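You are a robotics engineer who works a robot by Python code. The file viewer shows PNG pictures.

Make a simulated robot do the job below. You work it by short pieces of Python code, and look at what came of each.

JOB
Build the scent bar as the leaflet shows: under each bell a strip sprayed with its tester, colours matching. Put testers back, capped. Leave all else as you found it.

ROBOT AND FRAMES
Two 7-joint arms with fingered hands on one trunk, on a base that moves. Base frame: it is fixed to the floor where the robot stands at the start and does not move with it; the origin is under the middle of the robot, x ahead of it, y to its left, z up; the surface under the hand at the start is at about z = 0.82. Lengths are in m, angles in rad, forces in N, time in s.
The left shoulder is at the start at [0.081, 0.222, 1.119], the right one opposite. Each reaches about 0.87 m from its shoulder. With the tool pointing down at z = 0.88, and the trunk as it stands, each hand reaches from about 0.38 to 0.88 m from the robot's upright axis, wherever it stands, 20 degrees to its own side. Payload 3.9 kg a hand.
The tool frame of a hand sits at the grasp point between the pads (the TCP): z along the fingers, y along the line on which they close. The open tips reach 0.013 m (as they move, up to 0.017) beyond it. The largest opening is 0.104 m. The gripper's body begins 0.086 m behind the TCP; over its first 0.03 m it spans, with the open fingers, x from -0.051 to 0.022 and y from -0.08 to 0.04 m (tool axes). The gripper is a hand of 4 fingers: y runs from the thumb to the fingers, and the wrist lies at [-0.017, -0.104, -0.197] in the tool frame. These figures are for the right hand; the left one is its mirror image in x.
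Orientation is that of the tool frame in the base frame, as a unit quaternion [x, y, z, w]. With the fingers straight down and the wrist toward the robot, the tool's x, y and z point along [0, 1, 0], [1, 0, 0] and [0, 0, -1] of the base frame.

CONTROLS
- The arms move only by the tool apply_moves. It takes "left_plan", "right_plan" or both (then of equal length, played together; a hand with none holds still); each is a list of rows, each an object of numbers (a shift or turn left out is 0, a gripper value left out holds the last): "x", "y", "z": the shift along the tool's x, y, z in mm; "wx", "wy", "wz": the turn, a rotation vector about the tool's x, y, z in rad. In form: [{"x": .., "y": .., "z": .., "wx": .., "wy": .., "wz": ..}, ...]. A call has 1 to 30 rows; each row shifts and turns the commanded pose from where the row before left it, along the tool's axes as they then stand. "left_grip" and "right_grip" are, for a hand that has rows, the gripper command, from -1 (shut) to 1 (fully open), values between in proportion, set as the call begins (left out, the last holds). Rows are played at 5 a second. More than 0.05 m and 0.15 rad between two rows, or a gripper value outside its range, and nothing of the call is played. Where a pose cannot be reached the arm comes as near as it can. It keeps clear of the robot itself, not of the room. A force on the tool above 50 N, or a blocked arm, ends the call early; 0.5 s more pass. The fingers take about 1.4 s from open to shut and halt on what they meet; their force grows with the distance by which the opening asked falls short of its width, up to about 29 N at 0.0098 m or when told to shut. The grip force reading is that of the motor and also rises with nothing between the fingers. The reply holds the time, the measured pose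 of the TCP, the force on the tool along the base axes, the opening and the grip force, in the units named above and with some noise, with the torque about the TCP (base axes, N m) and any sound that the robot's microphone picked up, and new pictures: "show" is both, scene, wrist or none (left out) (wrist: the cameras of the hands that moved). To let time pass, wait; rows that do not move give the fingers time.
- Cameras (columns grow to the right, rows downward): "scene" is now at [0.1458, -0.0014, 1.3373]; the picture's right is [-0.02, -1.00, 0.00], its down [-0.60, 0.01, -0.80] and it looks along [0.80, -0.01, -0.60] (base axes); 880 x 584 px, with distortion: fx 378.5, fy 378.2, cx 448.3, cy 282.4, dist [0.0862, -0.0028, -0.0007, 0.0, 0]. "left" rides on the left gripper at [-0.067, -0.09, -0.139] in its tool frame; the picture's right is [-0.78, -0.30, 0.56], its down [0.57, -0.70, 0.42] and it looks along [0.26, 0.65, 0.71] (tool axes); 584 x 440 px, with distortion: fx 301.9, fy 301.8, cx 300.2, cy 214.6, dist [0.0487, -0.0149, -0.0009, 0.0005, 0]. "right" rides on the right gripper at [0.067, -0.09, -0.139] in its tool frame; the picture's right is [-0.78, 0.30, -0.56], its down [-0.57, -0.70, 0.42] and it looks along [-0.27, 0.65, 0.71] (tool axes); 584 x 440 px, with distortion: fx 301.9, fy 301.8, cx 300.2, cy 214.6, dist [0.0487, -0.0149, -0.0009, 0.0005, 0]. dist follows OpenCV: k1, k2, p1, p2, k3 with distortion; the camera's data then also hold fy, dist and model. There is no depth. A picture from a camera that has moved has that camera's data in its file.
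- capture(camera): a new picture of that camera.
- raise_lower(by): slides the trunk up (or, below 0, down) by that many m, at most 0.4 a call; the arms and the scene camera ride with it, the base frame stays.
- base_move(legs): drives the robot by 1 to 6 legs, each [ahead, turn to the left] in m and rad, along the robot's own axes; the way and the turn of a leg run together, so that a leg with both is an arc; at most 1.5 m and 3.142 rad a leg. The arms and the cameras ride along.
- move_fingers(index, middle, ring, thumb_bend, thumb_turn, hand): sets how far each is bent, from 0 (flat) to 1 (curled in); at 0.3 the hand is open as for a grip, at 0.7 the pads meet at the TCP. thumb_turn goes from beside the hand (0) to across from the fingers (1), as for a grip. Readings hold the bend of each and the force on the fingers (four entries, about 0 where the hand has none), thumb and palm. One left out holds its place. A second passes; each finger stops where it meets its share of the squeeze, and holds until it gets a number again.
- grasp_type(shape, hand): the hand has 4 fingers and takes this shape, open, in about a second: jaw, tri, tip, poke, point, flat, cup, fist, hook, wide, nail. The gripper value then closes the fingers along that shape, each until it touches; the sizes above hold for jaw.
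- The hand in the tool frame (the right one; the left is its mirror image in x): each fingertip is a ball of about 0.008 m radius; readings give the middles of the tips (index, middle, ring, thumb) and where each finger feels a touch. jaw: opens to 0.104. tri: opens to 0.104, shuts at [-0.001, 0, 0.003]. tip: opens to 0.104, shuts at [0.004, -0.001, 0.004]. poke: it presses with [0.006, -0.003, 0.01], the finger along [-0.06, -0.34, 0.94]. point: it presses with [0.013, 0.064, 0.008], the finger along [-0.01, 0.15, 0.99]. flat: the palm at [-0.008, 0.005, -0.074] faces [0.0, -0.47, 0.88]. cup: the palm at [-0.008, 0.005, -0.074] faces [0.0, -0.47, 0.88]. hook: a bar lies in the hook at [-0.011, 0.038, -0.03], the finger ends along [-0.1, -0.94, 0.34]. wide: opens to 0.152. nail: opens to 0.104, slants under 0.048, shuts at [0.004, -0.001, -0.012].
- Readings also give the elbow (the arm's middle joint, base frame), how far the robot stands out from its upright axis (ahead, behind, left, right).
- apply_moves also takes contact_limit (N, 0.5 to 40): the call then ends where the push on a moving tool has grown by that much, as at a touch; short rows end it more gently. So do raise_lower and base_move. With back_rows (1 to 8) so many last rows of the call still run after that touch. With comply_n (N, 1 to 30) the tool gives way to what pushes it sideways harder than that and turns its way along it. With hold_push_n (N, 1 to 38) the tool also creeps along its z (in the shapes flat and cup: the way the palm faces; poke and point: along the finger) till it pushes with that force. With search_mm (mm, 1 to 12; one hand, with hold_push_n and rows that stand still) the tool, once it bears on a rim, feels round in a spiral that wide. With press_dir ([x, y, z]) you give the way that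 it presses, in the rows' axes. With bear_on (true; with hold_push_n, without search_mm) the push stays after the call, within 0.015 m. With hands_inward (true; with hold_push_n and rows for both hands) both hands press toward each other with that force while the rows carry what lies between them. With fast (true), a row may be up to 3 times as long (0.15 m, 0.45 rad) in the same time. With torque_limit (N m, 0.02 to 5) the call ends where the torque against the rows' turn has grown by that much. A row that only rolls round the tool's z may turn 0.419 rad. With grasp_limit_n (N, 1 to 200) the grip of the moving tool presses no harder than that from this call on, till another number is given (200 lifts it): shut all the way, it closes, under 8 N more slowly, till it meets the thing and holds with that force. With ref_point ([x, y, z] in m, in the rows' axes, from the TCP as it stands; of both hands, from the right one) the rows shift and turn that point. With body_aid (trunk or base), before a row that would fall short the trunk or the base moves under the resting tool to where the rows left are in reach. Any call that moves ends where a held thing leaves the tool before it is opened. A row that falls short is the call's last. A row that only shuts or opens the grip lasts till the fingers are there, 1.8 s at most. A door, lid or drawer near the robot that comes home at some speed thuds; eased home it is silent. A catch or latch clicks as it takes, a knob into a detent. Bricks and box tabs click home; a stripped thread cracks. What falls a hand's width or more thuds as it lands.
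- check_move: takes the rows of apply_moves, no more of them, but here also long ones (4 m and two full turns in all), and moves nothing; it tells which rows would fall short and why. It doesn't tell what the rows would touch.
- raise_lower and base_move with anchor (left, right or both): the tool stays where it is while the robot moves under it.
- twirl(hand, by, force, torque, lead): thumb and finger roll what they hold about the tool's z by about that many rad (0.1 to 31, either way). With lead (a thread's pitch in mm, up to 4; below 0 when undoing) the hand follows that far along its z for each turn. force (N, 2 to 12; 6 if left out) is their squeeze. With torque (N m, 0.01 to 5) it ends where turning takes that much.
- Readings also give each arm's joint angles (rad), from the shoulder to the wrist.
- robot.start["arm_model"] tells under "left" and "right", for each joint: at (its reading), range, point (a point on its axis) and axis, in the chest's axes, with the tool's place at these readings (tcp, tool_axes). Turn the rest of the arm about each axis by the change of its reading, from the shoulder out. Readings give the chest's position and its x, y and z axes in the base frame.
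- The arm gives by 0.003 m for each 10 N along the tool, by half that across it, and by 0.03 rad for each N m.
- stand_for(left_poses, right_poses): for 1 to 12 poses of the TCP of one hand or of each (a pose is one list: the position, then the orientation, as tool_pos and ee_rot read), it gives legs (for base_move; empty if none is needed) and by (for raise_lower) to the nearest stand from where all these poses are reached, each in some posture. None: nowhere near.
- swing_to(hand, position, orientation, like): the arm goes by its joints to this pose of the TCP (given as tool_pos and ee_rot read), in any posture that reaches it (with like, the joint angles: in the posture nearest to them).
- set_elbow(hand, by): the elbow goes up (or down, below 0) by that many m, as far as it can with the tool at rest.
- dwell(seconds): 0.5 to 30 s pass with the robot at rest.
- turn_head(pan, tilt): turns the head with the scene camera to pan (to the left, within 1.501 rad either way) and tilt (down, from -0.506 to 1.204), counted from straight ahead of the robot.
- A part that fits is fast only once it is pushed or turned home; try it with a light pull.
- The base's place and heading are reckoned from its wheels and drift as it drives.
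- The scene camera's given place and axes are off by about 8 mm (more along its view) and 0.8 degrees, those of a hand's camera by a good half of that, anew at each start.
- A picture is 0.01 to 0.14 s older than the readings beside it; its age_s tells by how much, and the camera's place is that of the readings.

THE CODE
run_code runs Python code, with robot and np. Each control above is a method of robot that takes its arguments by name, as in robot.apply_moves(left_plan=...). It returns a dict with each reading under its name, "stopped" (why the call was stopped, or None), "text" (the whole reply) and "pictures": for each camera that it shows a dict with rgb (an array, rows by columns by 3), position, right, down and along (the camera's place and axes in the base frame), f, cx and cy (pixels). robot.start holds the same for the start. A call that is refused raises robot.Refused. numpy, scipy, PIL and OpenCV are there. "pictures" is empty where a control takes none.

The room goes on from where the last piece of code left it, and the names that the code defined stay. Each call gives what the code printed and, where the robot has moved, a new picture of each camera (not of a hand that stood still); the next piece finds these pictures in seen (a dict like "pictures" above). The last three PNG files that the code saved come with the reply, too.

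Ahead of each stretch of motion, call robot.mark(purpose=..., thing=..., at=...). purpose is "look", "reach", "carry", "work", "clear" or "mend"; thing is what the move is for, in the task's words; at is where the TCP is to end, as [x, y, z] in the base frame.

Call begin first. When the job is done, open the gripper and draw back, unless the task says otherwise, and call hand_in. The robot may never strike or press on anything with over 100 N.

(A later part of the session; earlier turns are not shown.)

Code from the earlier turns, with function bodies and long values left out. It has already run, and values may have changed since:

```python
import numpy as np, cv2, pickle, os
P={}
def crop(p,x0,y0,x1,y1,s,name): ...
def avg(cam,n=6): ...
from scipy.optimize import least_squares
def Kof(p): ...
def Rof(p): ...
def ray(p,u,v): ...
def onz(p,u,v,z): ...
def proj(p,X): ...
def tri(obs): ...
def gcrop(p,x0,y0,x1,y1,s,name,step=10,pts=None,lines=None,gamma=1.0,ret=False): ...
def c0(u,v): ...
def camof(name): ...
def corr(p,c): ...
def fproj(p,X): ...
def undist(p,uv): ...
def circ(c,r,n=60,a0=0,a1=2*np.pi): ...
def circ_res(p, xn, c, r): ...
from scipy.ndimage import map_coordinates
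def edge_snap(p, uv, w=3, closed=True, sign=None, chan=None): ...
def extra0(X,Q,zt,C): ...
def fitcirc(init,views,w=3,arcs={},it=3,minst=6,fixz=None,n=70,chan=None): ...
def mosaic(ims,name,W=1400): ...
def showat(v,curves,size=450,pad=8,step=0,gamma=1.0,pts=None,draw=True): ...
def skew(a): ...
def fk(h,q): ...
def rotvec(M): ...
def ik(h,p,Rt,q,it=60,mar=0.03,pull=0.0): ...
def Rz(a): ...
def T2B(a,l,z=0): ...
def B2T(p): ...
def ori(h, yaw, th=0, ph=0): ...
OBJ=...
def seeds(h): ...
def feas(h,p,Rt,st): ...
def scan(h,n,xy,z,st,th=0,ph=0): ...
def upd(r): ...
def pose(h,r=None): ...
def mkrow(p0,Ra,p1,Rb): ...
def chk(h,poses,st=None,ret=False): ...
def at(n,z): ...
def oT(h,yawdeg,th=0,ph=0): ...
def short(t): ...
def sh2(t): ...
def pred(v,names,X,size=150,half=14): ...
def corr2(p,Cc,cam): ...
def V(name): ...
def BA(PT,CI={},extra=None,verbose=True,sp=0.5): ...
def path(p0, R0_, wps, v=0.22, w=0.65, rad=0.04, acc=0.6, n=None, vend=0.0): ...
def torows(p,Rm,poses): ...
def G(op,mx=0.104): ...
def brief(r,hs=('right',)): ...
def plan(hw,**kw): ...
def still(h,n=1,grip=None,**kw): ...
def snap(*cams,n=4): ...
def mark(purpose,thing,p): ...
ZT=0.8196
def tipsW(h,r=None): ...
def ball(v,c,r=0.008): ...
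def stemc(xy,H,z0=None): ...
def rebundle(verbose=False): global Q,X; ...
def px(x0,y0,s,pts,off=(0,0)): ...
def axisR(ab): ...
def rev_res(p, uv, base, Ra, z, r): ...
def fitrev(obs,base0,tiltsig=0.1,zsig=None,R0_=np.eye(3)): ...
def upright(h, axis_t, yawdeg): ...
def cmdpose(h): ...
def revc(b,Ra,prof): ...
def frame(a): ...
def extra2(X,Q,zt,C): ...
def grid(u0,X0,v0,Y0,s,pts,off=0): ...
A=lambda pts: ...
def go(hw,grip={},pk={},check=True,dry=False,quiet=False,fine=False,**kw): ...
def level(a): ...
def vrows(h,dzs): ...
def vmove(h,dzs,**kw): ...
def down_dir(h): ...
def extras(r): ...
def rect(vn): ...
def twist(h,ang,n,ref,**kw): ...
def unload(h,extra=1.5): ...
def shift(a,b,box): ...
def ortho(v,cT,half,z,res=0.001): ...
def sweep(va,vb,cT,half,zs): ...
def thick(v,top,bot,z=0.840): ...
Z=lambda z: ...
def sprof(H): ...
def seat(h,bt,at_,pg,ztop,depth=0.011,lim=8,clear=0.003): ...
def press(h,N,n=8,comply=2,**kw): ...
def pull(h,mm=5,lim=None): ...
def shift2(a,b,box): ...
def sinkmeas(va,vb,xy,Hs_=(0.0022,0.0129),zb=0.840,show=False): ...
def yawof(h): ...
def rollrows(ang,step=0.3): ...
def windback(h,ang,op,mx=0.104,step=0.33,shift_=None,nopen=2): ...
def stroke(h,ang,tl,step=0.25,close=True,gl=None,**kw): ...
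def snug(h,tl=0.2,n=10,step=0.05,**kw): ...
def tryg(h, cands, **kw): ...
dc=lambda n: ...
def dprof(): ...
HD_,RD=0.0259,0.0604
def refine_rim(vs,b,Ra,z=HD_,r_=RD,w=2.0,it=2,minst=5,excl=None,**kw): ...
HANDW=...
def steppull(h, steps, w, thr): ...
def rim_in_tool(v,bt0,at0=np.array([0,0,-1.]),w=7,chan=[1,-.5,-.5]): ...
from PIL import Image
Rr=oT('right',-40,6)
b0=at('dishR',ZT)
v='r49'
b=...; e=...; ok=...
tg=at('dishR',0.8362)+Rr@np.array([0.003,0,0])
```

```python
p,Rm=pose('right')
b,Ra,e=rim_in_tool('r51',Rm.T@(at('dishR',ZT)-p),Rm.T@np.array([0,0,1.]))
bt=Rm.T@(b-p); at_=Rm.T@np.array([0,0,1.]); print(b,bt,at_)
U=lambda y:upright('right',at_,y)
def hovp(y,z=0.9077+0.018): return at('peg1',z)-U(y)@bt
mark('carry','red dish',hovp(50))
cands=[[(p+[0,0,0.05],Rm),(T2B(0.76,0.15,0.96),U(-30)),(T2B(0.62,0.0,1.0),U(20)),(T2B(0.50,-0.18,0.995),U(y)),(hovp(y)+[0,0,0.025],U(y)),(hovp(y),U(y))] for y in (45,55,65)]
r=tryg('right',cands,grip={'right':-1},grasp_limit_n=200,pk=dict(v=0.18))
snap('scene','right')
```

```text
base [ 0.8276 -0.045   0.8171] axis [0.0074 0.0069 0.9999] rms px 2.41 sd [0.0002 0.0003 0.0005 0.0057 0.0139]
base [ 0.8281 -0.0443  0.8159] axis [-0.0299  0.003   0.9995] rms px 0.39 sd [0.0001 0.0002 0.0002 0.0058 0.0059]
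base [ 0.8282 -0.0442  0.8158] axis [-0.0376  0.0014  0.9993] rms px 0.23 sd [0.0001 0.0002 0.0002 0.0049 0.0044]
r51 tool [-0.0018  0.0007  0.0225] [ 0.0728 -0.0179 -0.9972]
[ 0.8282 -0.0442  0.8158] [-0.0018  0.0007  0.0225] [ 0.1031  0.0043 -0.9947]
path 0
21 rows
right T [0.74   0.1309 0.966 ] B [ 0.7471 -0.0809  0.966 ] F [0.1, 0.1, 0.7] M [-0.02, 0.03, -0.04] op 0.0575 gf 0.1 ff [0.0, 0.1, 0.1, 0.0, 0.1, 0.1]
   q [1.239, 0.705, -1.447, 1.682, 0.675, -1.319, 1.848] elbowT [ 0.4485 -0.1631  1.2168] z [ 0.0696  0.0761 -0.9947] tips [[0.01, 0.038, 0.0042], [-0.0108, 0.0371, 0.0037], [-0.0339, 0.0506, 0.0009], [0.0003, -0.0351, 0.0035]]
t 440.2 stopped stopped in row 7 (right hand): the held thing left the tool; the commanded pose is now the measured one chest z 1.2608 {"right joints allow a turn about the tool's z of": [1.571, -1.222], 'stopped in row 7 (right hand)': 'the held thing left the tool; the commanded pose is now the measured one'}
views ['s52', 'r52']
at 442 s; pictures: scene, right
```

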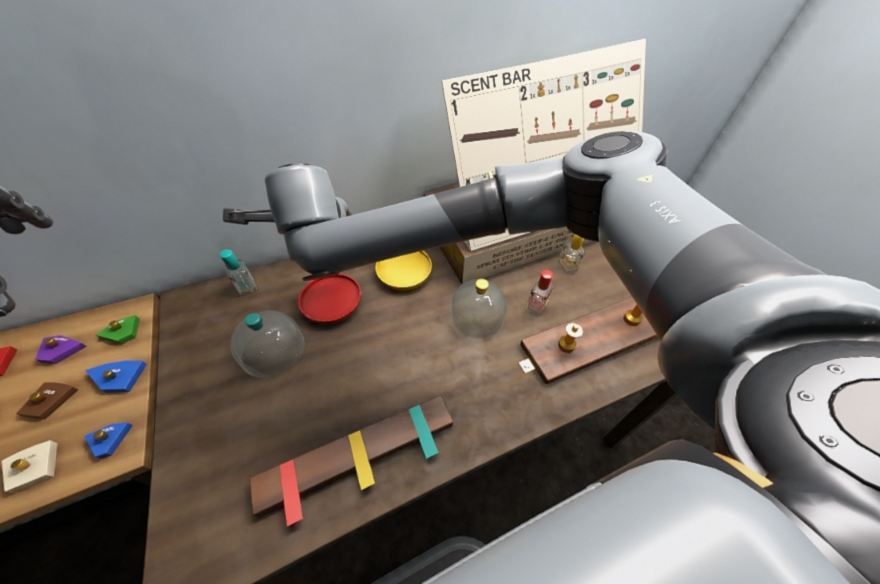

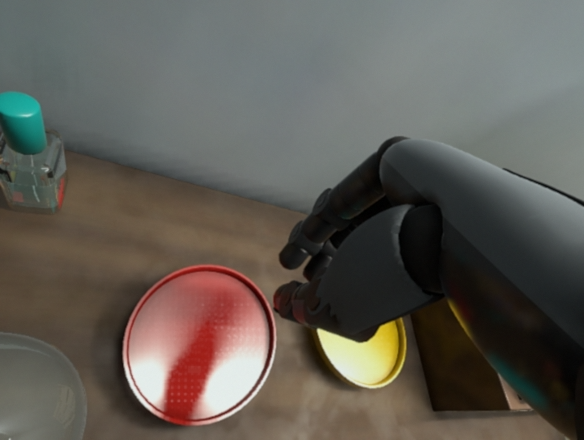

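```python
print(r['text'][-900:])
def fitdish(v,b,chan=[1,-.5,-.5],w0=8,z0=None):
    z0=ZT if z0 is None else z0
    for k,w_ in enumerate([w0,3,2]):
        uv=fproj(V(v),b+circ([0,0,HD_],RD,160))
        e,st=edge_snap(P[v],uv,w_,chan=chan) if k<2 else edge_snap(P[v],uv,w_)
        ok=(st>4)
        if v[0]=='r': ok&=~np.array([cv2.pointPolygonTest(HANDW,(float(a),float(c)),False)>=0 for a,c in e])
        X=np.array([onz(V(v),*q,z0+HD_) for q in e[ok]])
        f=lambda c:np.linalg.norm(X[:,:2]-c[:2],axis=1)-c[2]
        c=least_squares(f,[*b[:2],RD],loss='cauchy',f_scale=0.0004).x
        c2=least_squares(lambda c:f([*c,RD]),b[:2],loss='cauchy',f_scale=0.0004).x
        b=np.r_[c2,z0]
    print(v,c,c2,B2T(b),ok.sum()); return b,e[ok]
b1=onz(V('r52'),200,343,ZT+HD_); b1[2]=ZT
b1,e1=fitdish('r52',b1); b2,e2=fitdish('s52',b1,w0=3)
mosaic([showat('r52',[b1+circ([0,0,HD_],RD,160)],600,pts=e1,draw=False,pad=20),showat('s52',[b2+circ([0,0,HD_],RD,160)],600,pts=e2,draw=False),showat('r51',[at('dishR',ZT)+circ([0,0,HD_],RD,160)],600,pad=30),showat('r37',[at('dishT',ZT)+circ([0,0,HD_],RD,160)],600,pad=30)],'a.png')
for k in ['r37','r38','r39','r51']:
    s=P[k]['state']; print(k,s['right_tool_pos'],s['right_fingertips'],s.get('right_touch'),s['right_finger forces'],s['right_gripper_force'],s['right_bend'])
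```

```text
1, 0.7]
right_torque: [-0.02, 0.03, -0.04]
right_opening: 0.0575
right_gripper_force: 0.1
right_shape: wide
right_bend: [0.47, 0.47, 0.38, 0.47, 1.0]
right_finger forces: [0.0, 0.1, 0.1, 0.0, 0.1, 0.1]
right_fingertips: [[0.01, 0.038, 0.0042], [-0.0108, 0.0371, 0.0037], [-0.0339, 0.0506, 0.0009], [0.0003, -0.0351, 0.0035]]
right_joint angles: [1.239, 0.705, -1.447, 1.682, 0.675, -1.319, 1.848]
right_elbow: [0.3851, -0.2818, 1.2168]
right joints allow a turn about the tool's z of: [1.571, -1.222]
trunk travel left (down, up): [-0.713, 0.227]
robot x, y, heading: [0.1309, 0.1314, -0.278]
stands out: [0.711, 0.235, 0.394, 0.393]
chest position: [0.1352, 0.1325, 1.2608]
chest axes: [[0.9623, -0.2719, -0.0021], [0.2719, 0.9623, -0.0033], [0.0029, 0.0026, 1.0]]
head pan, tilt: [-0.421, 0.88]
stopped in row 7 (right hand): the held thing left the tool; the commanded pose is now the measured one
r52 [ 0.7361 -0.0556  0.0607] [ 0.736  -0.0558] [0.7223 0.152  0.8196] 68
s52 [ 0.7358 -0.0574  0.0596] [ 0.7342 -0.0565] [0.7208 0.1507 0.8196] 88
r37 [0.5503, -0.1142, 0.8372] [[0.0132, 0.0646, -0.0009], [-0.0108, 0.0655, 0.0007], [-0.0343, 0.0577, 0.0], [-0.0005, -0.0656, -0.0029]] [[0.0124, 0.0578, -0.0092], [-0.0097, 0.0593, 0.0005], None, [0.0008, -0.0589, -0.008]] [13.1, 6.2, 0.2, 0.0, 22.0, 0.0] 16.4 [0.27, 0.27, 0.31, 0.18, 0.97]
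r38 [0.2805, -0.6319, 0.9198] [[0.0136, 0.0637, -0.0001], [-0.0106, 0.0644, 0.002], [-0.0343, 0.0577, 0.0], [0.0017, -0.0654, -0.0025]] [[0.0118, 0.0574, -0.0071], [-0.0108, 0.0596, 0.0023], None, [0.0014, -0.0592, -0.0076]] [15.2, 6.1, 0.1, 0.0, 20.2, 0.0] 15.8 [0.28, 0.28, 0.31, 0.19, 0.97]
r39 [0.2818, -0.6302, 0.8872] [[0.0129, 0.0661, -0.0015], [-0.0113, 0.0663, 0.0004], [-0.036, 0.0591, 0.0004], [0.0009, -0.0646, -0.0006]] [[0.012, 0.0591, -0.0089], [-0.0106, 0.0606, 0.0011], [-0.0319, 0.0526, 0.0015], [0.0005, -0.0569, -0.0073]] [13.4, 6.2, 1.9, 0.1, 23.0, 0.1] 16.0 [0.26, 0.26, 0.31, 0.4, 0.97]
r51 [0.8273, -0.0439, 0.8383] [[0.0126, 0.0638, -0.0001], [-0.0106, 0.063, 0.0017], [-0.0347, 0.0568, 0.0003], [0.001, -0.0668, -0.0017]] [[0.012, 0.0568, -0.0068], [-0.0094, 0.0584, 0.0018], None, [0.0011, -0.06, -0.0081]] [10.0, 3.8, 0.1, 0.0, 15.5, 0.0] 20.1 [0.28, 0.28, 0.32, 0.12, 0.97]
at 442 s; pictures: a.png
```

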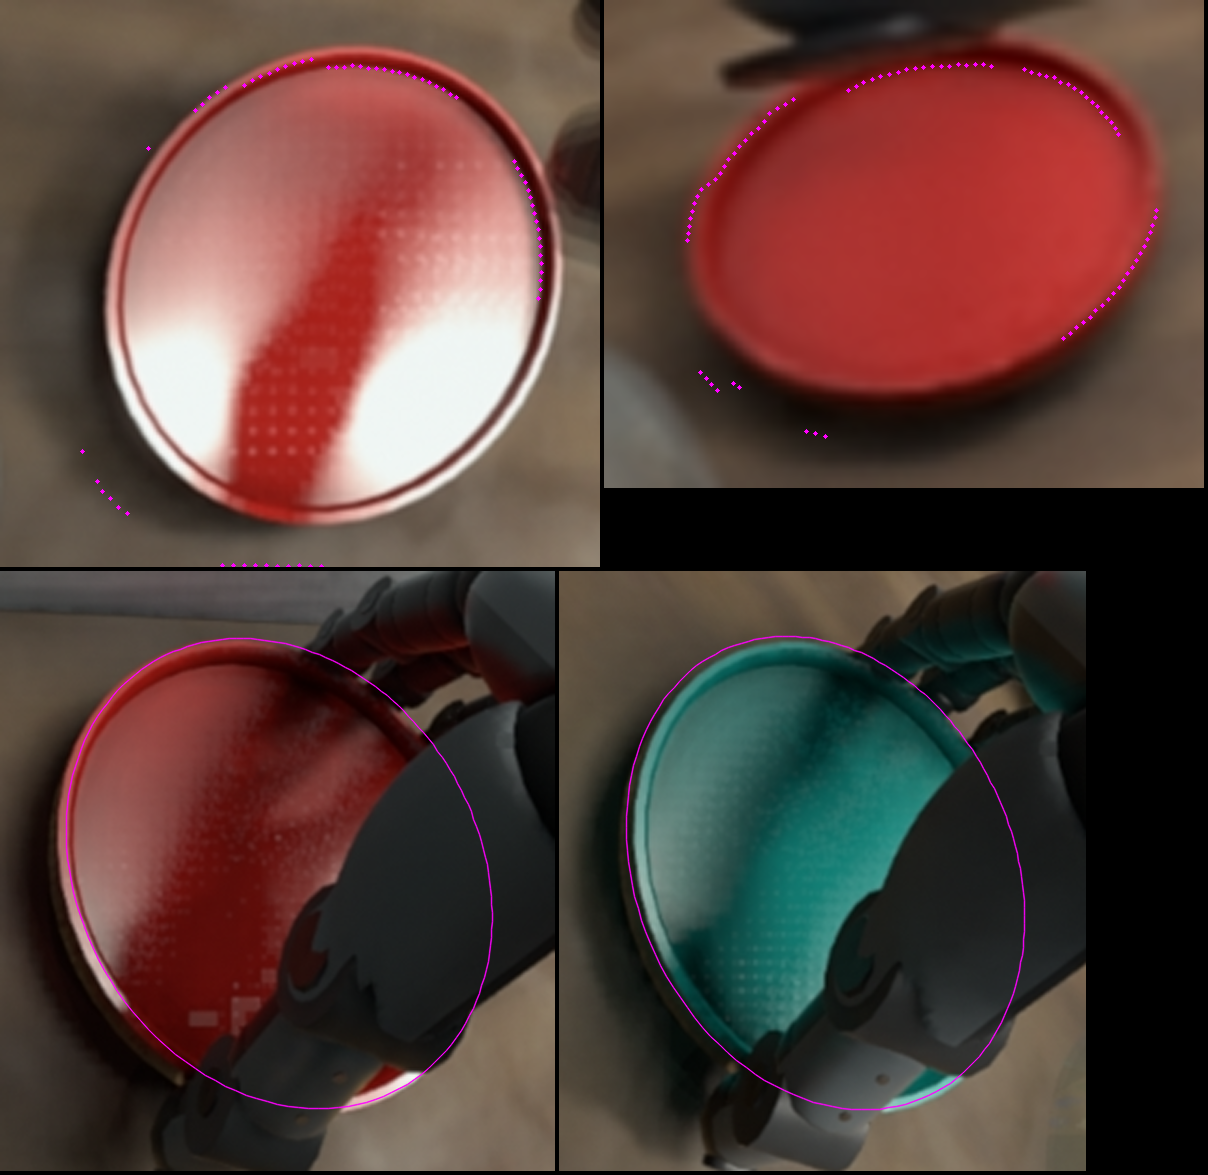

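```python
print([l for l in r['text'].split('\n') if 'sound' in l or 'thud' in l or 'heard' in l])
X=np.array([onz(V('r52'),*q,ZT+HD_) for q in [(123,345),(277,328),(210,264),(190,425)]])
c=least_squares(lambda c:np.linalg.norm(X[:,:2]-c,axis=1)-RD,X[:,:2].mean(0)).x
b1,e1=fitdish('r52',np.r_[c,ZT],w0=3); b2,e2=fitdish('s52',b1,w0=2)
mosaic([showat('r52',[b1+circ([0,0,HD_],RD,160)],600,pts=e1,draw=True,pad=20),showat('s52',[b2+circ([0,0,HD_],RD,160)],600,pts=e2,draw=True)],'a.png')
for k in ['r36','r37','r38','r39','r40','r41','r42','r43','r44','r47']:
    s=P[k]['state']; print(k,s['right_bend'],s['right_fingertips'][3],(s.get('right_touch') or [0]*4)[3],s['right_finger forces'],s['right_gripper_force'])
```

```text
[]
r52 [ 0.741  -0.0639  0.06  ] [ 0.7411 -0.0642] [0.7296 0.1453 0.8196] 97
s52 [ 0.741  -0.0638  0.0593] [ 0.7422 -0.0645] [0.7307 0.1453 0.8196] 150
r36 [0.17, 0.18, 0.15, 0.0, 0.96] [-0.0002, -0.0809, -0.0123] 0 [0.1, 0.1, 0.0, 0.1, 0.0, 0.0] 0.1
r37 [0.27, 0.27, 0.31, 0.18, 0.97] [-0.0005, -0.0656, -0.0029] [0.0008, -0.0589, -0.008] [13.1, 6.2, 0.2, 0.0, 22.0, 0.0] 16.4
r38 [0.28, 0.28, 0.31, 0.19, 0.97] [0.0017, -0.0654, -0.0025] [0.0014, -0.0592, -0.0076] [15.2, 6.1, 0.1, 0.0, 20.2, 0.0] 15.8
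r39 [0.26, 0.26, 0.31, 0.4, 0.97] [0.0009, -0.0646, -0.0006] [0.0005, -0.0569, -0.0073] [13.4, 6.2, 1.9, 0.1, 23.0, 0.1] 16.0
r40 [0.26, 0.26, 0.31, 0.4, 0.97] [0.0012, -0.0625, -0.0011] [-0.0009, -0.0569, -0.0064] [11.4, 5.8, 1.9, 0.0, 20.9, 0.0] 16.3
r41 [0.26, 0.27, 0.31, 0.22, 0.97] [0.0012, -0.0644, -0.0006] [-0.0007, -0.0577, -0.0058] [11.4, 5.4, 1.9, 0.0, 19.7, 0.1] 15.9
r42 [0.27, 0.27, 0.31, 0.21, 0.97] [-0.0003, -0.0652, -0.0005] [-0.0002, -0.0578, -0.0057] [9.9, 5.1, 1.8, 0.0, 17.9, 0.0] 16.3
r43 [0.25, 0.25, 0.29, 0.4, 0.98] [-0.0001, -0.0612, -0.0001] [-0.0003, -0.056, -0.0077] [22.4, 11.9, 4.7, 0.0, 38.3, 0.1] 29.2
r44 [0.26, 0.25, 0.29, 0.39, 0.98] [-0.0016, -0.0607, 0.0003] [-0.0018, -0.0543, -0.0042] [19.3, 11.7, 5.1, 0.0, 34.9, 0.0] 28.8
r47 [0.26, 0.25, 0.29, 0.39, 0.98] [-0.0013, -0.0602, -0.0002] [-0.0005, -0.0552, -0.0049] [18.7, 11.4, 5.0, 0.0, 34.6, 0.0] 29.2
at 442 s; pictures: a.png
```

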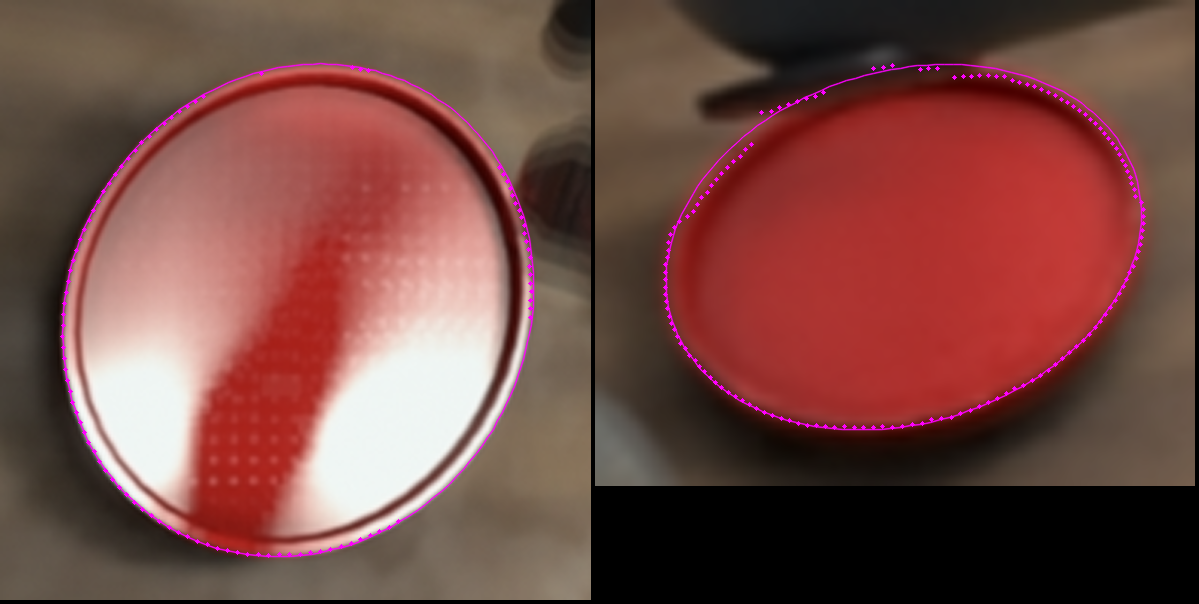

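```python
OBJ['dishR']=b1[:2].copy()
Rr=oT('right',20,0)
tg=at('dishR',0.8345)+Rr@np.array([0.006,0,0]); tg[2]=0.8345
mark('mend','red dish',tg)
r=go({'right':[(tg+[0,0,0.07],Rr),(tg,Rr)]},grip={'right':G(0.142,0.152)},pk=dict(v=0.08,rad=0.025,w=0.6))
snap('right')
b,e=fitdish('r53',at('dishR',ZT),w0=4); p,Rm=pose('right'); print(Rm.T@(b-p))
print(tipsW('right'),[np.linalg.norm(t[:2]-b[:2]) for t in tipsW('right')])
```

```text
11 rows
right T [0.7412 0.1458 0.8364] B [ 0.7524 -0.067   0.8364] F [-1.0, 0.7, 0.9] M [0.0, 0.08, -0.01] op 0.1421 gf 0.0 ff [0.0, 0.0, 0.0, 0.0, 1.2, 0.0]
   q [1.134, 0.606, -1.627, 1.388, 0.618, -0.679, 1.229] elbowT [ 0.4393 -0.1499  1.1754] z [-0.0013 -0.0043 -1.    ] tips [[0.0136, 0.0774, -0.0103], [-0.011, 0.079, -0.0089], [-0.0368, 0.078, -0.012], [0.0003, -0.08, -0.0122]]
t 444.7 stopped None chest z 1.261 {'right_touch': [None, None, None, [0.0006, -0.0709, -0.0089]], "right joints allow a turn about the tool's z of": [1.571, -0.349]}
views ['r53']
r53 [ 0.7405 -0.0655  0.0602] [ 0.7408 -0.0657] [0.7297 0.1438 0.8196] 64
[ 0.0022 -0.0115  0.0168]
[[ 0.8288 -0.0484  0.8465]
 [ 0.832  -0.0728  0.8452]
 [ 0.8326 -0.0986  0.8484]
 [ 0.6726 -0.0718  0.8487]] [np.float64(0.08964967410007671), np.float64(0.09143638967718204), np.float64(0.09756843283698376), np.float64(0.06851676762702516)]
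at 445 s; pictures: scene, right
```

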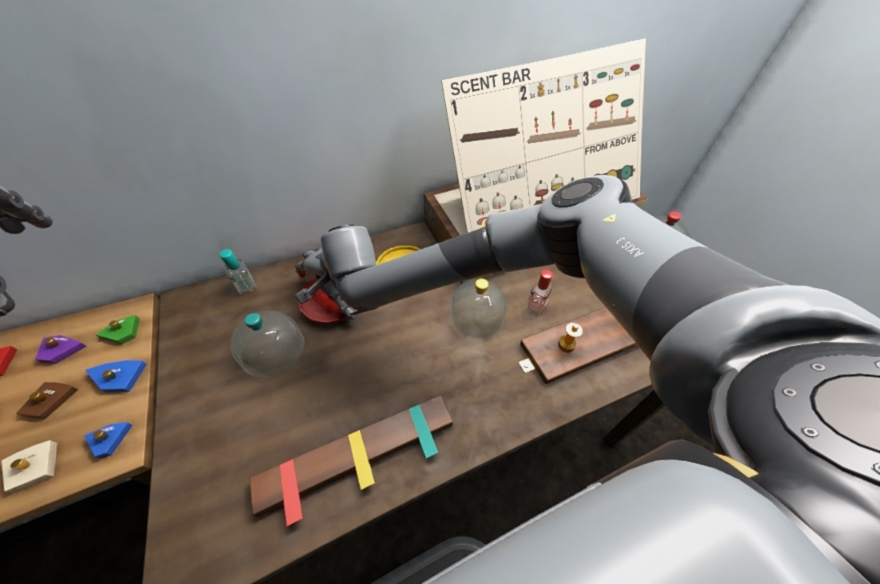

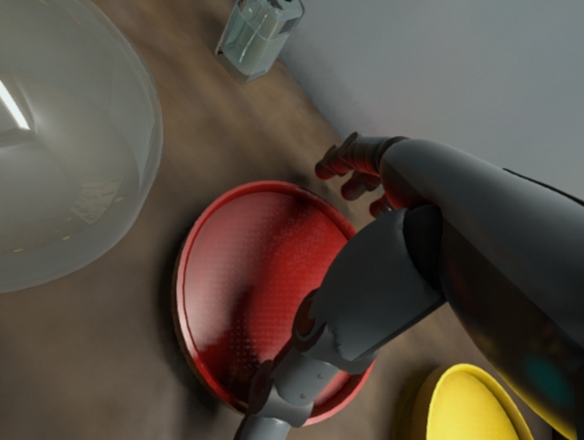

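```python
OBJ['dishR']=b[:2].copy()
tg=at('dishR',0.8345)+Rr@np.array([0.006,0,0]); tg[2]=0.8345
mark('mend','red dish',tg)
r=go({'right':[(tg,Rr)]},pk=dict(v=0.05),fine=True)
p,Rm=pose('right'); print(Rm.T@(b-p))
if np.linalg.norm((p-tg)[:2])<0.003:
    r=still('right',1,grip=-1,grasp_limit_n=16)
    r=still('right',2)
    snap('right'); print(tipsW('right'))
```

```text
2 rows
right T [0.7276 0.1489 0.833 ] B [ 0.7402 -0.0602  0.833 ] F [0.9, 0.2, 1.4] M [0.0, 0.07, 0.01] op 0.1407 gf 0.0 ff [0.1, 0.0, 0.0, 0.1, 0.7, 0.1]
   q [1.129, 0.627, -1.639, 1.442, 0.571, -0.693, 1.285] elbowT [ 0.4371 -0.1523  1.1703] z [ 0.0027  0.0029 -1.    ] tips [[0.0136, 0.0774, -0.0103], [-0.011, 0.079, -0.0089], [-0.0368, 0.078, -0.012], [-0.0009, -0.0778, -0.0097]]
t 445.5 stopped None chest z 1.2582 {'right_touch': [None, None, None, [0.0036, -0.0595, -0.0128]], "right joints allow a turn about the tool's z of": [1.571, -0.524]}
[-0.0055  0.0002  0.0134]
right T [0.728  0.1493 0.8326] B [ 0.7407 -0.0599  0.8326] F [-0.7, -0.3, 0.6] M [0.03, 0.09, 0.02] op 0.1271 gf 16.6 ff [1.4, 1.3, 0.0, 0.0, 1.9, 0.1]
   q [1.129, 0.625, -1.639, 1.44, 0.572, -0.691, 1.283] elbowT [ 0.4389 -0.1533  1.1708] z [ 0.0013  0.0043 -1.    ] tips [[0.013, 0.0647, -0.0012], [-0.0114, 0.0638, 0.0024], [-0.035, 0.0612, 0.0001], [0.0002, -0.0765, -0.0065]]
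t 447.0 stopped None chest z 1.2582 {'left_mean force': [-0.03, -0.07, 0.21], 'right_mean force': [0.15, 0.01, 0.76], 'right_touch': [[0.0104, 0.0562, -0.0135], [-0.0095, 0.0578, -0.0013], None, [0.0007, -0.06, -0.013]], "right joints allow a turn about the tool's z of": [1.571, -0.524]}
right T [0.7281 0.1506 0.8339] B [ 0.7412 -0.0587  0.8339] F [0.3, 0.5, 3.0] M [0.09, -0.09, 0.04] op 0.1211 gf 15.6 ff [9.4, 7.2, 0.0, 0.1, 14.9, 0.0]
   q [1.129, 0.627, -1.637, 1.442, 0.567, -0.691, 1.286] elbowT [ 0.4389 -0.1533  1.1708] z [ 0.0041  0.0044 -1.    ] tips [[0.0133, 0.0618, 0.0003], [-0.0099, 0.0616, 0.0026], [-0.035, 0.0578, 0.0007], [0.0002, -0.0706, -0.003]]
t 447.7 stopped None chest z 1.2582 {'left_mean force': [0.26, -0.24, -0.12], 'right_mean force': [1.15, 0.47, 1.09], 'right_touch': [[0.0111, 0.0553, -0.0117], [-0.0115, 0.057, 0.0017], None, [0.0004, -0.0608, -0.0134]], "right joints allow a turn about the tool's z of": [1.571, -0.524]}
views ['r54']
[[ 0.802  -0.0415  0.8339]
 [ 0.8033 -0.0646  0.8315]
 [ 0.8011 -0.0899  0.8333]
 [ 0.6707 -0.063   0.8366]]
at 448 s; pictures: scene, right
```

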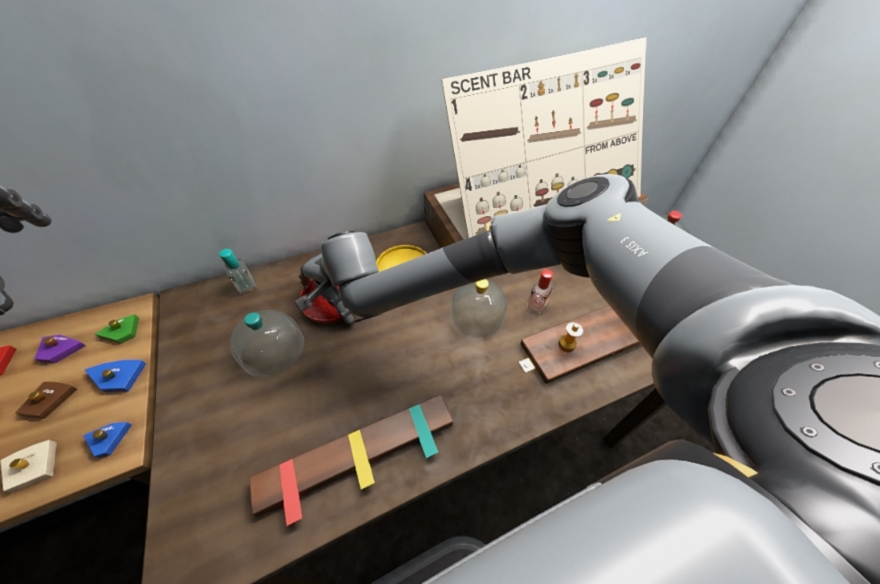

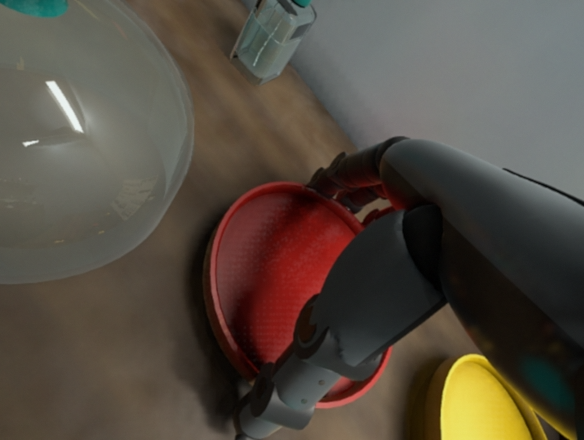

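```python
p,Rm=pose('right')
mark('carry','red dish',p+[0,0,0.015])
r=vmove('right',[3,5,5,2])
for i in range(2):
    r=upd(robot.dwell(seconds=0.6)); print(r['t'],r['right_touch'],r['right_finger forces'],r['right_fingertips'],r.get('right_mean force'))
snap('right')
p,Rm=pose('right')
b,Ra,e=rim_in_tool('r55',np.array([-0.006,-0.002,0.015]))
mosaic([showat('r55',[b+circ([0,0,HD_],RD,160)@Ra.T],600,pts=e,pad=30)],'a.png')
```

```text
right T [0.7284 0.1501 0.8497] B [ 0.7413 -0.0593  0.8497] F [1.3, 0.5, 3.1] M [0.01, 0.16, 0.03] op 0.0865 gf 15.8 ff [1.1, 1.3, 0.0, 0.0, 3.2, 0.0]
   q [1.15, 0.653, -1.627, 1.487, 0.593, -0.717, 1.272] elbowT [ 0.4366 -0.1591  1.1799] z [ 0.0026  0.0057 -1.    ] tips [[0.0111, 0.0448, 0.0058], [-0.0106, 0.0464, 0.0053], [-0.034, 0.0528, 0.0], [0.0005, -0.0517, 0.0032]]
t 449.0 stopped None chest z 1.2583 {'right_touch': [[0.0079, 0.0388, 0.0041], [-0.0111, 0.0404, 0.0055], None, [0.0014, -0.056, 0.0109]], "right joints allow a turn about the tool's z of": [1.745, -0.524]}
449.6 [[0.0085, 0.0326, 0.0061], [-0.0111, 0.0328, 0.0051], None, [0.0028, -0.0418, 0.0145]] [3.0, 3.2, 0.0, 0.0, 5.7, 0.1] [[0.0101, 0.0368, 0.0059], [-0.0104, 0.0391, 0.0031], [-0.0327, 0.0377, -0.0003], [0.0004, -0.0366, 0.006]] [2.72, -0.05, 4.69]
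450.2 [[0.0078, 0.0259, 0.0048], [-0.0108, 0.0269, 0.0048], None, [0.0009, -0.0332, 0.0132]] [3.8, 3.6, 0.1, 0.0, 8.2, 0.0] [[0.0097, 0.0291, 0.0035], [-0.0106, 0.0324, 0.0028], [-0.0318, 0.0301, 0.0001], [0.0015, -0.0291, 0.0037]] [3.39, 0.35, 7.33]
views ['r55']
base [ 0.7406 -0.0759  0.8205] axis [0.0535 0.2138 0.9754] rms px 1.47 sd [0.0035 0.0023 0.0071 0.1395 0.1209]
base [ 0.7399 -0.076   0.8239] axis [0.064  0.265  0.9621] rms px 1.05 sd [0.0004 0.0004 0.0007 0.013  0.0087]
base [ 0.7392 -0.0759  0.8252] axis [0.074  0.2777 0.9578] rms px 0.65 sd [0.0003 0.0003 0.0005 0.0127 0.0062]
r55 tool [-0.0176 -0.0045  0.0278] [ 0.2777  0.0897 -0.9565]
at 450 s; pictures: scene, right, a.png
```

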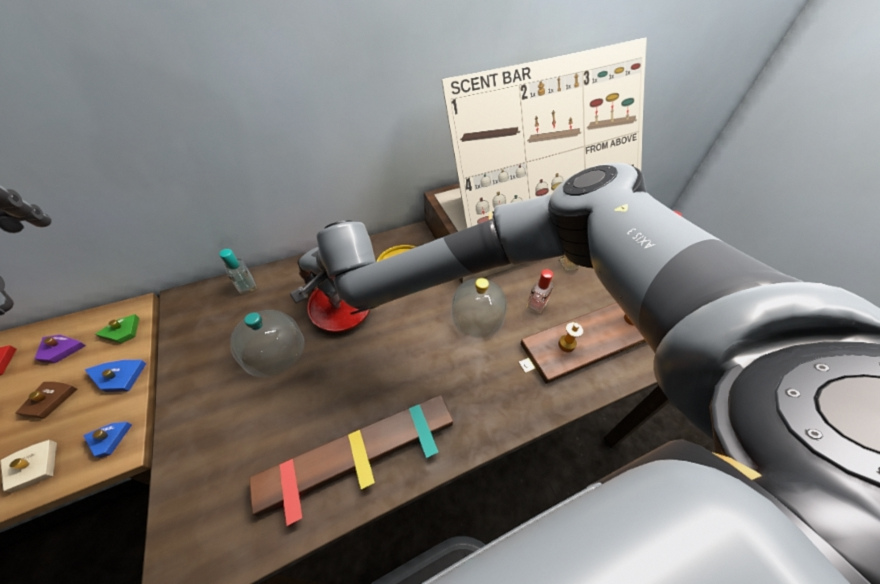

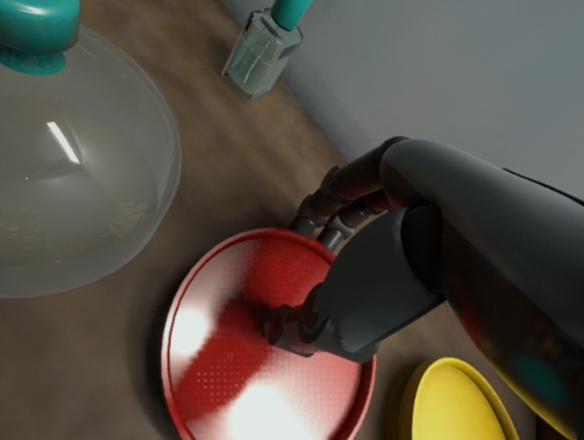

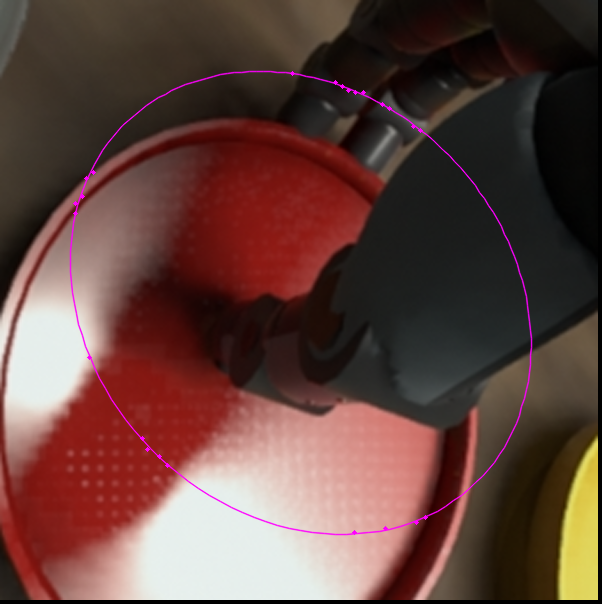

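```python
t=robot.check_move(right_plan=[{'x':0.0}]); print(t['text'])
c=robot.capture(camera='right'); print(c['text'][:300])
Image.fromarray(c['pictures']['right']['rgb']).save('a.png')
gcrop(P['r54'],200,120,420,440,3,'b.png',20)
```

```text
every row is in reach
right fingertips at the last pose, as now bent (base frame): [[0.77, -0.048, 0.844], [0.773, -0.069, 0.845], [0.773, -0.09, 0.848], [0.712, -0.061, 0.844]]
taken
at 450 s; pictures: scene, a.png, b.png
```

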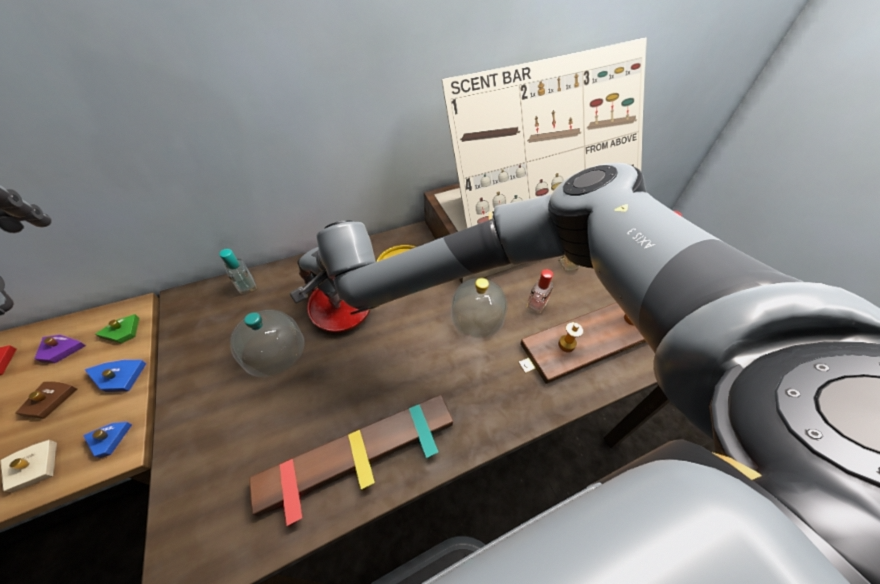

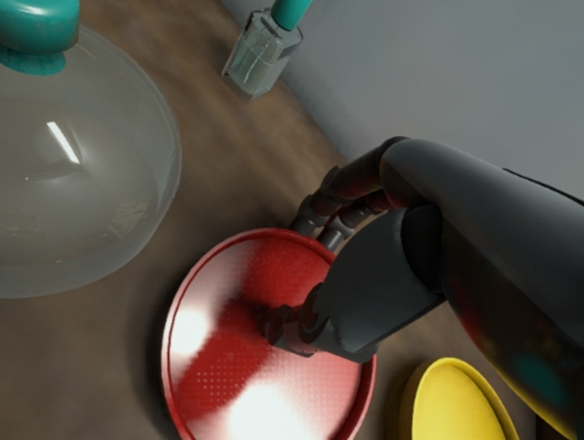

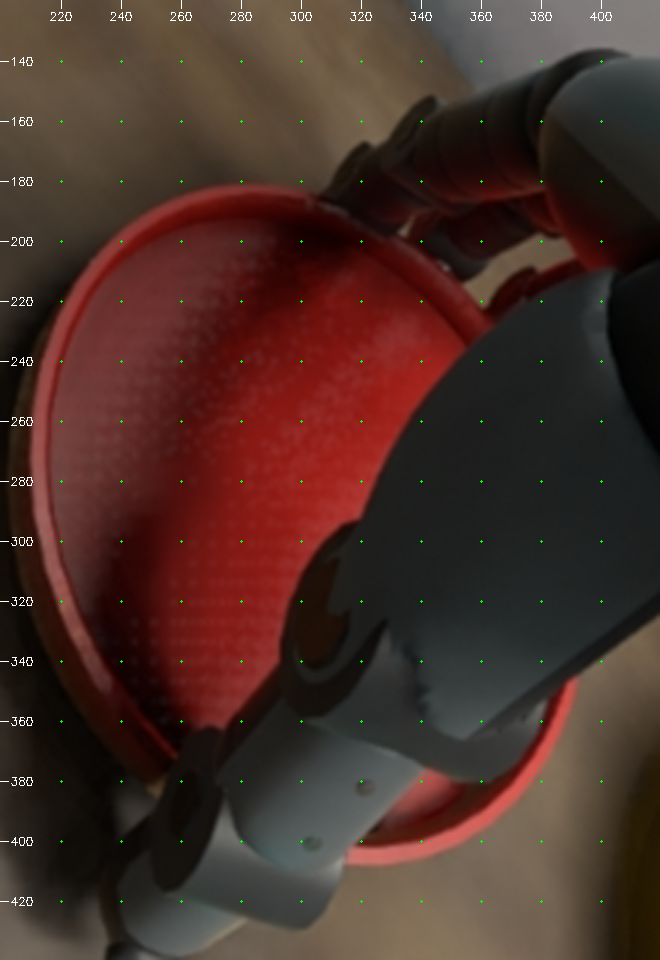

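```python
X=np.array([onz(V('r55'),*q,ZT+HD_) for q in [(162,350),(200,262),(270,229),(377,370),(180,425)]])
c=least_squares(lambda c:np.linalg.norm(X[:,:2]-c,axis=1)-RD,X[:,:2].mean(0)).x
b,e=fitdish('r55',np.r_[c,ZT],w0=3); OBJ['dishR']=b[:2].copy()
def dishtg(n,Rr,z,off=(-0.005,0.007)):
    t=at(n,z)-Rr@np.array([*off,0]); t[2]=z; return t
p,Rm=pose('right')
tg=dishtg('dishR',Rr,0.866)
mark('mend','red dish',tg)
r=go({'right':[(p+[0,0,0.02],Rr),(tg+[0,0,0.006],Rr),(tg,Rr)]},grip={'right':G(0.148,0.152)},pk=dict(v=0.05,rad=0.01),fine=True)
snap('right')
b,e=fitdish('r56',at('dishR',ZT),w0=5); p,Rm=pose('right'); print(Rm.T@(b-p))
mosaic([showat('r56',[b+circ([0,0,HD_],RD,160)],600,pts=e,pad=30)],'a.png')
```

```text
r55 [ 0.7124 -0.0725  0.0599] [ 0.7123 -0.0731] [0.7044 0.1287 0.8196] 64
7 rows
right T [0.694  0.1297 0.8592] B [ 0.7026 -0.0692  0.8592] F [0.5, 1.0, 0.3] M [0.0, -0.02, 0.02] op 0.149 gf 0.1 ff [0.0, 0.0, 0.0, 0.1, 0.0, 0.0]
   q [1.114, 0.78, -1.621, 1.674, 0.511, -0.766, 1.333] elbowT [ 0.4232 -0.1957  1.1902] z [ 0.0027  0.0029 -1.    ] tips [[0.0148, 0.0797, -0.0115], [-0.0111, 0.0806, -0.012], [-0.0363, 0.0814, -0.014], [0.0003, -0.0831, -0.0127]]
t 451.9 stopped None chest z 1.2609 {"right joints allow a turn about the tool's z of": [2.094, -0.524]}
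views ['r56']
r56 [ 0.7052 -0.0746  0.0609] [ 0.7048 -0.0744] [0.6975 0.1253 0.8196] 35
[-0.0055  0.0017  0.0396]
at 452 s; pictures: scene, right, a.png
```

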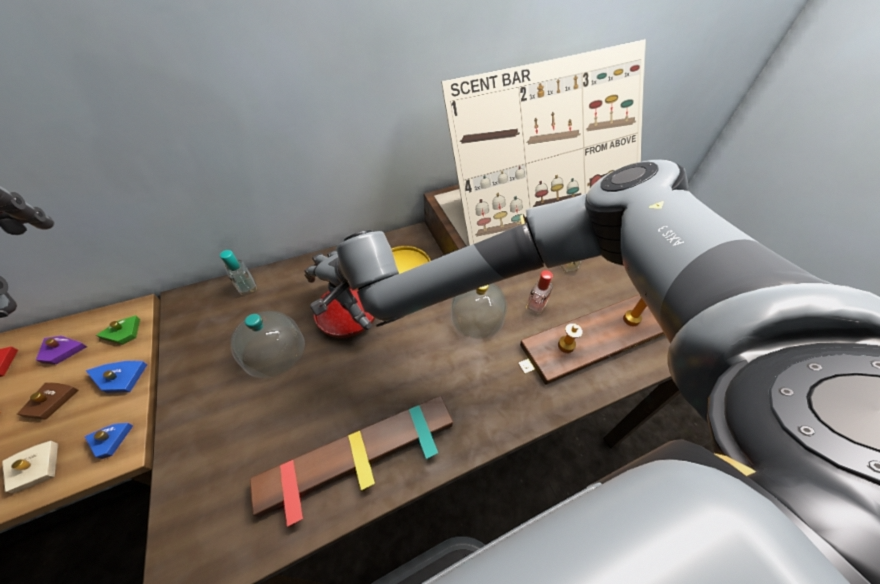

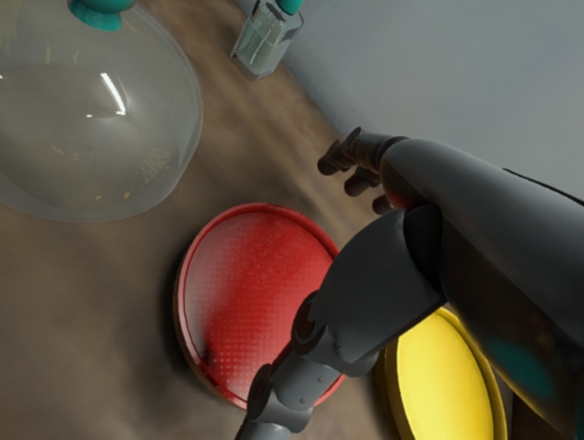

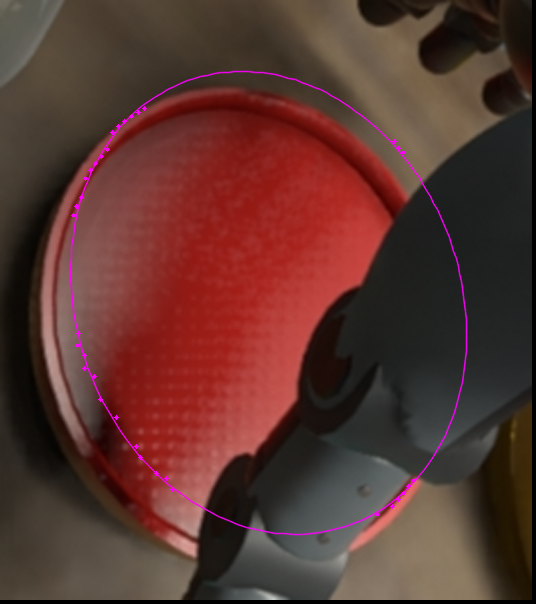

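```python
def searchdish(v,b,rng=0.025,chan=[1,-.5,-.5],z0=ZT):
    im=cv2.GaussianBlur(P[v]['rgb'].astype(np.float32),(0,0),0.8)@np.array(chan,np.float32)
    im=np.minimum(im,35)
    hm=np.zeros(im.shape,np.uint8)
    if v[0]=='r': cv2.fillPoly(hm,[HANDW.astype(np.int32)],1)
    Vv=V(v); best=None
    c_in=circ([0,0,HD_],RD-0.0012,90); c_out=circ([0,0,HD_],RD+0.0012,90)
    for st_,rg in [(0.001,rng),(0.00025,0.0015)]:
        c0=b.copy() if best is None else best[1]
        for dx in np.arange(-rg,rg+1e-9,st_):
            for dy in np.arange(-rg,rg+1e-9,st_):
                c=np.r_[c0[0]+dx,c0[1]+dy,z0]
                a=fproj(Vv,c+c_in); o=fproj(Vv,c+c_out)
                ok=map_coordinates(hm,[o[:,1],o[:,0]],order=0,cval=1)==0
                s=(map_coordinates(im,[a[:,1],a[:,0]],order=1)-map_coordinates(im,[o[:,1],o[:,0]],order=1))[ok].sum()
                if best is None or s>best[0]: best=(s,c)
    return best[1]
b=searchdish('r56',at('dishR',ZT)); print(b)
b,e=fitdish('r56',b,w0=2); p,Rm=pose('right'); print(Rm.T@(b-p))
mosaic([showat('r56',[b+circ([0,0,HD_],RD,160)],600,pts=e,pad=30)],'a.png')
```

```text
[ 0.6951 -0.0718  0.8196]
r56 [ 0.696  -0.0726  0.0599] [ 0.6959 -0.0731] [0.6886 0.1241 0.8196] 84
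[-0.0036 -0.0071  0.0396]
at 452 s; pictures: a.png
```

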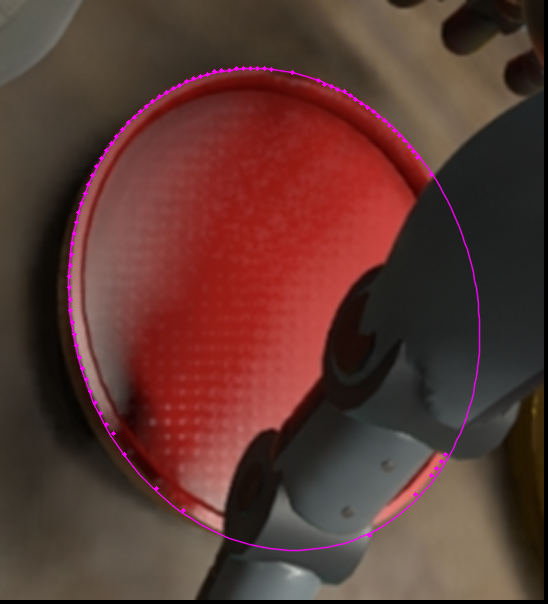

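```python
OBJ['dishR']=b[:2].copy()
tg=dishtg('dishR',Rr,0.837,(-0.005,0.0065))
mark('mend','red dish',tg)
p,Rm=pose('right')
r=go({'right':[(np.r_[tg[:2],0.853],Rr),(tg,Rr)]},pk=dict(v=0.05,rad=0.008))
p,Rm=pose('right'); print(Rm.T@(b-p))
if np.linalg.norm((p-tg)[:2])<0.003:
    r=still('right',3,grip=-1,grasp_limit_n=12)
    r=upd(robot.dwell(seconds=0.8)); brief(r)
    snap('right'); print(tipsW('right'))
```

```text
4 rows
right T [0.6801 0.1266 0.8374] B [ 0.6884 -0.0683  0.8374] F [0.1, -0.7, -0.5] M [0.02, 0.0, -0.02] op 0.149 gf 0.0 ff [0.0, 0.0, 0.1, 0.0, 0.0, 0.1]
   q [1.054, 0.771, -1.621, 1.669, 0.433, -0.761, 1.367] elbowT [ 0.4158 -0.195   1.174 ] z [ 0.0041  0.0044 -1.    ] tips [[0.0148, 0.0797, -0.0115], [-0.0111, 0.0806, -0.012], [-0.0363, 0.0814, -0.014], [0.0003, -0.0831, -0.0127]]
t 453.8 stopped None chest z 1.261 {"right joints allow a turn about the tool's z of": [2.269, -0.873]}
[-0.0054  0.0071  0.0178]
right T [0.6823 0.1274 0.8364] B [ 0.6907 -0.0682  0.8364] F [1.8, 0.5, 2.3] M [-0.02, -0.09, -0.03] op 0.1187 gf 12.2 ff [5.8, 4.3, 0.1, 0.0, 8.5, 0.1]
   q [1.059, 0.768, -1.623, 1.665, 0.438, -0.766, 1.361] elbowT [ 0.4183 -0.1941  1.1718] z [ 0.0001 -0.0028 -1.    ] tips [[0.0134, 0.0658, -0.002], [-0.0106, 0.0671, -0.0002], [-0.0346, 0.0613, -0.0013], [0.0004, -0.0632, -0.0011]]
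t 457.0 stopped None chest z 1.261 {'left_mean force': [0.09, -0.24, -0.05], 'right_mean force': [0.33, 0.11, 0.41], 'right_touch': [[0.0123, 0.0603, -0.0062], [-0.0104, 0.0622, -0.0009], None, [-0.0013, -0.0566, -0.0043]], "right joints allow a turn about the tool's z of": [2.269, -0.873]}
right T [0.6822 0.1274 0.8363] B [ 0.6906 -0.0682  0.8363] F [2.2, 0.3, 1.3] M [-0.02, -0.12, -0.01] op 0.1186 gf 11.3 ff [5.6, 4.6, 0.2, 0.0, 8.5, 0.1]
   q [1.059, 0.768, -1.623, 1.665, 0.438, -0.766, 1.361] elbowT [ 0.4183 -0.1941  1.1718] z [ 0.0001 -0.0028 -1.    ] tips [[0.0134, 0.0658, -0.002], [-0.0106, 0.0671, -0.0002], [-0.0346, 0.0613, -0.0013], [0.0004, -0.0632, -0.0011]]
t 457.8 stopped None chest z 1.261 {'left_mean force': [0.2, -0.02, -0.33], 'right_mean force': [1.65, 0.29, 1.86], 'right_touch': [[0.0122, 0.0595, -0.007], [-0.0108, 0.0614, 0.0], None, [-0.0009, -0.056, -0.0022]]}
views ['r57']
[[ 0.7554 -0.0505  0.8383]
 [ 0.7582 -0.0744  0.8365]
 [ 0.754  -0.0987  0.8377]
 [ 0.6275 -0.0719  0.8374]]
at 458 s; pictures: scene, right
```

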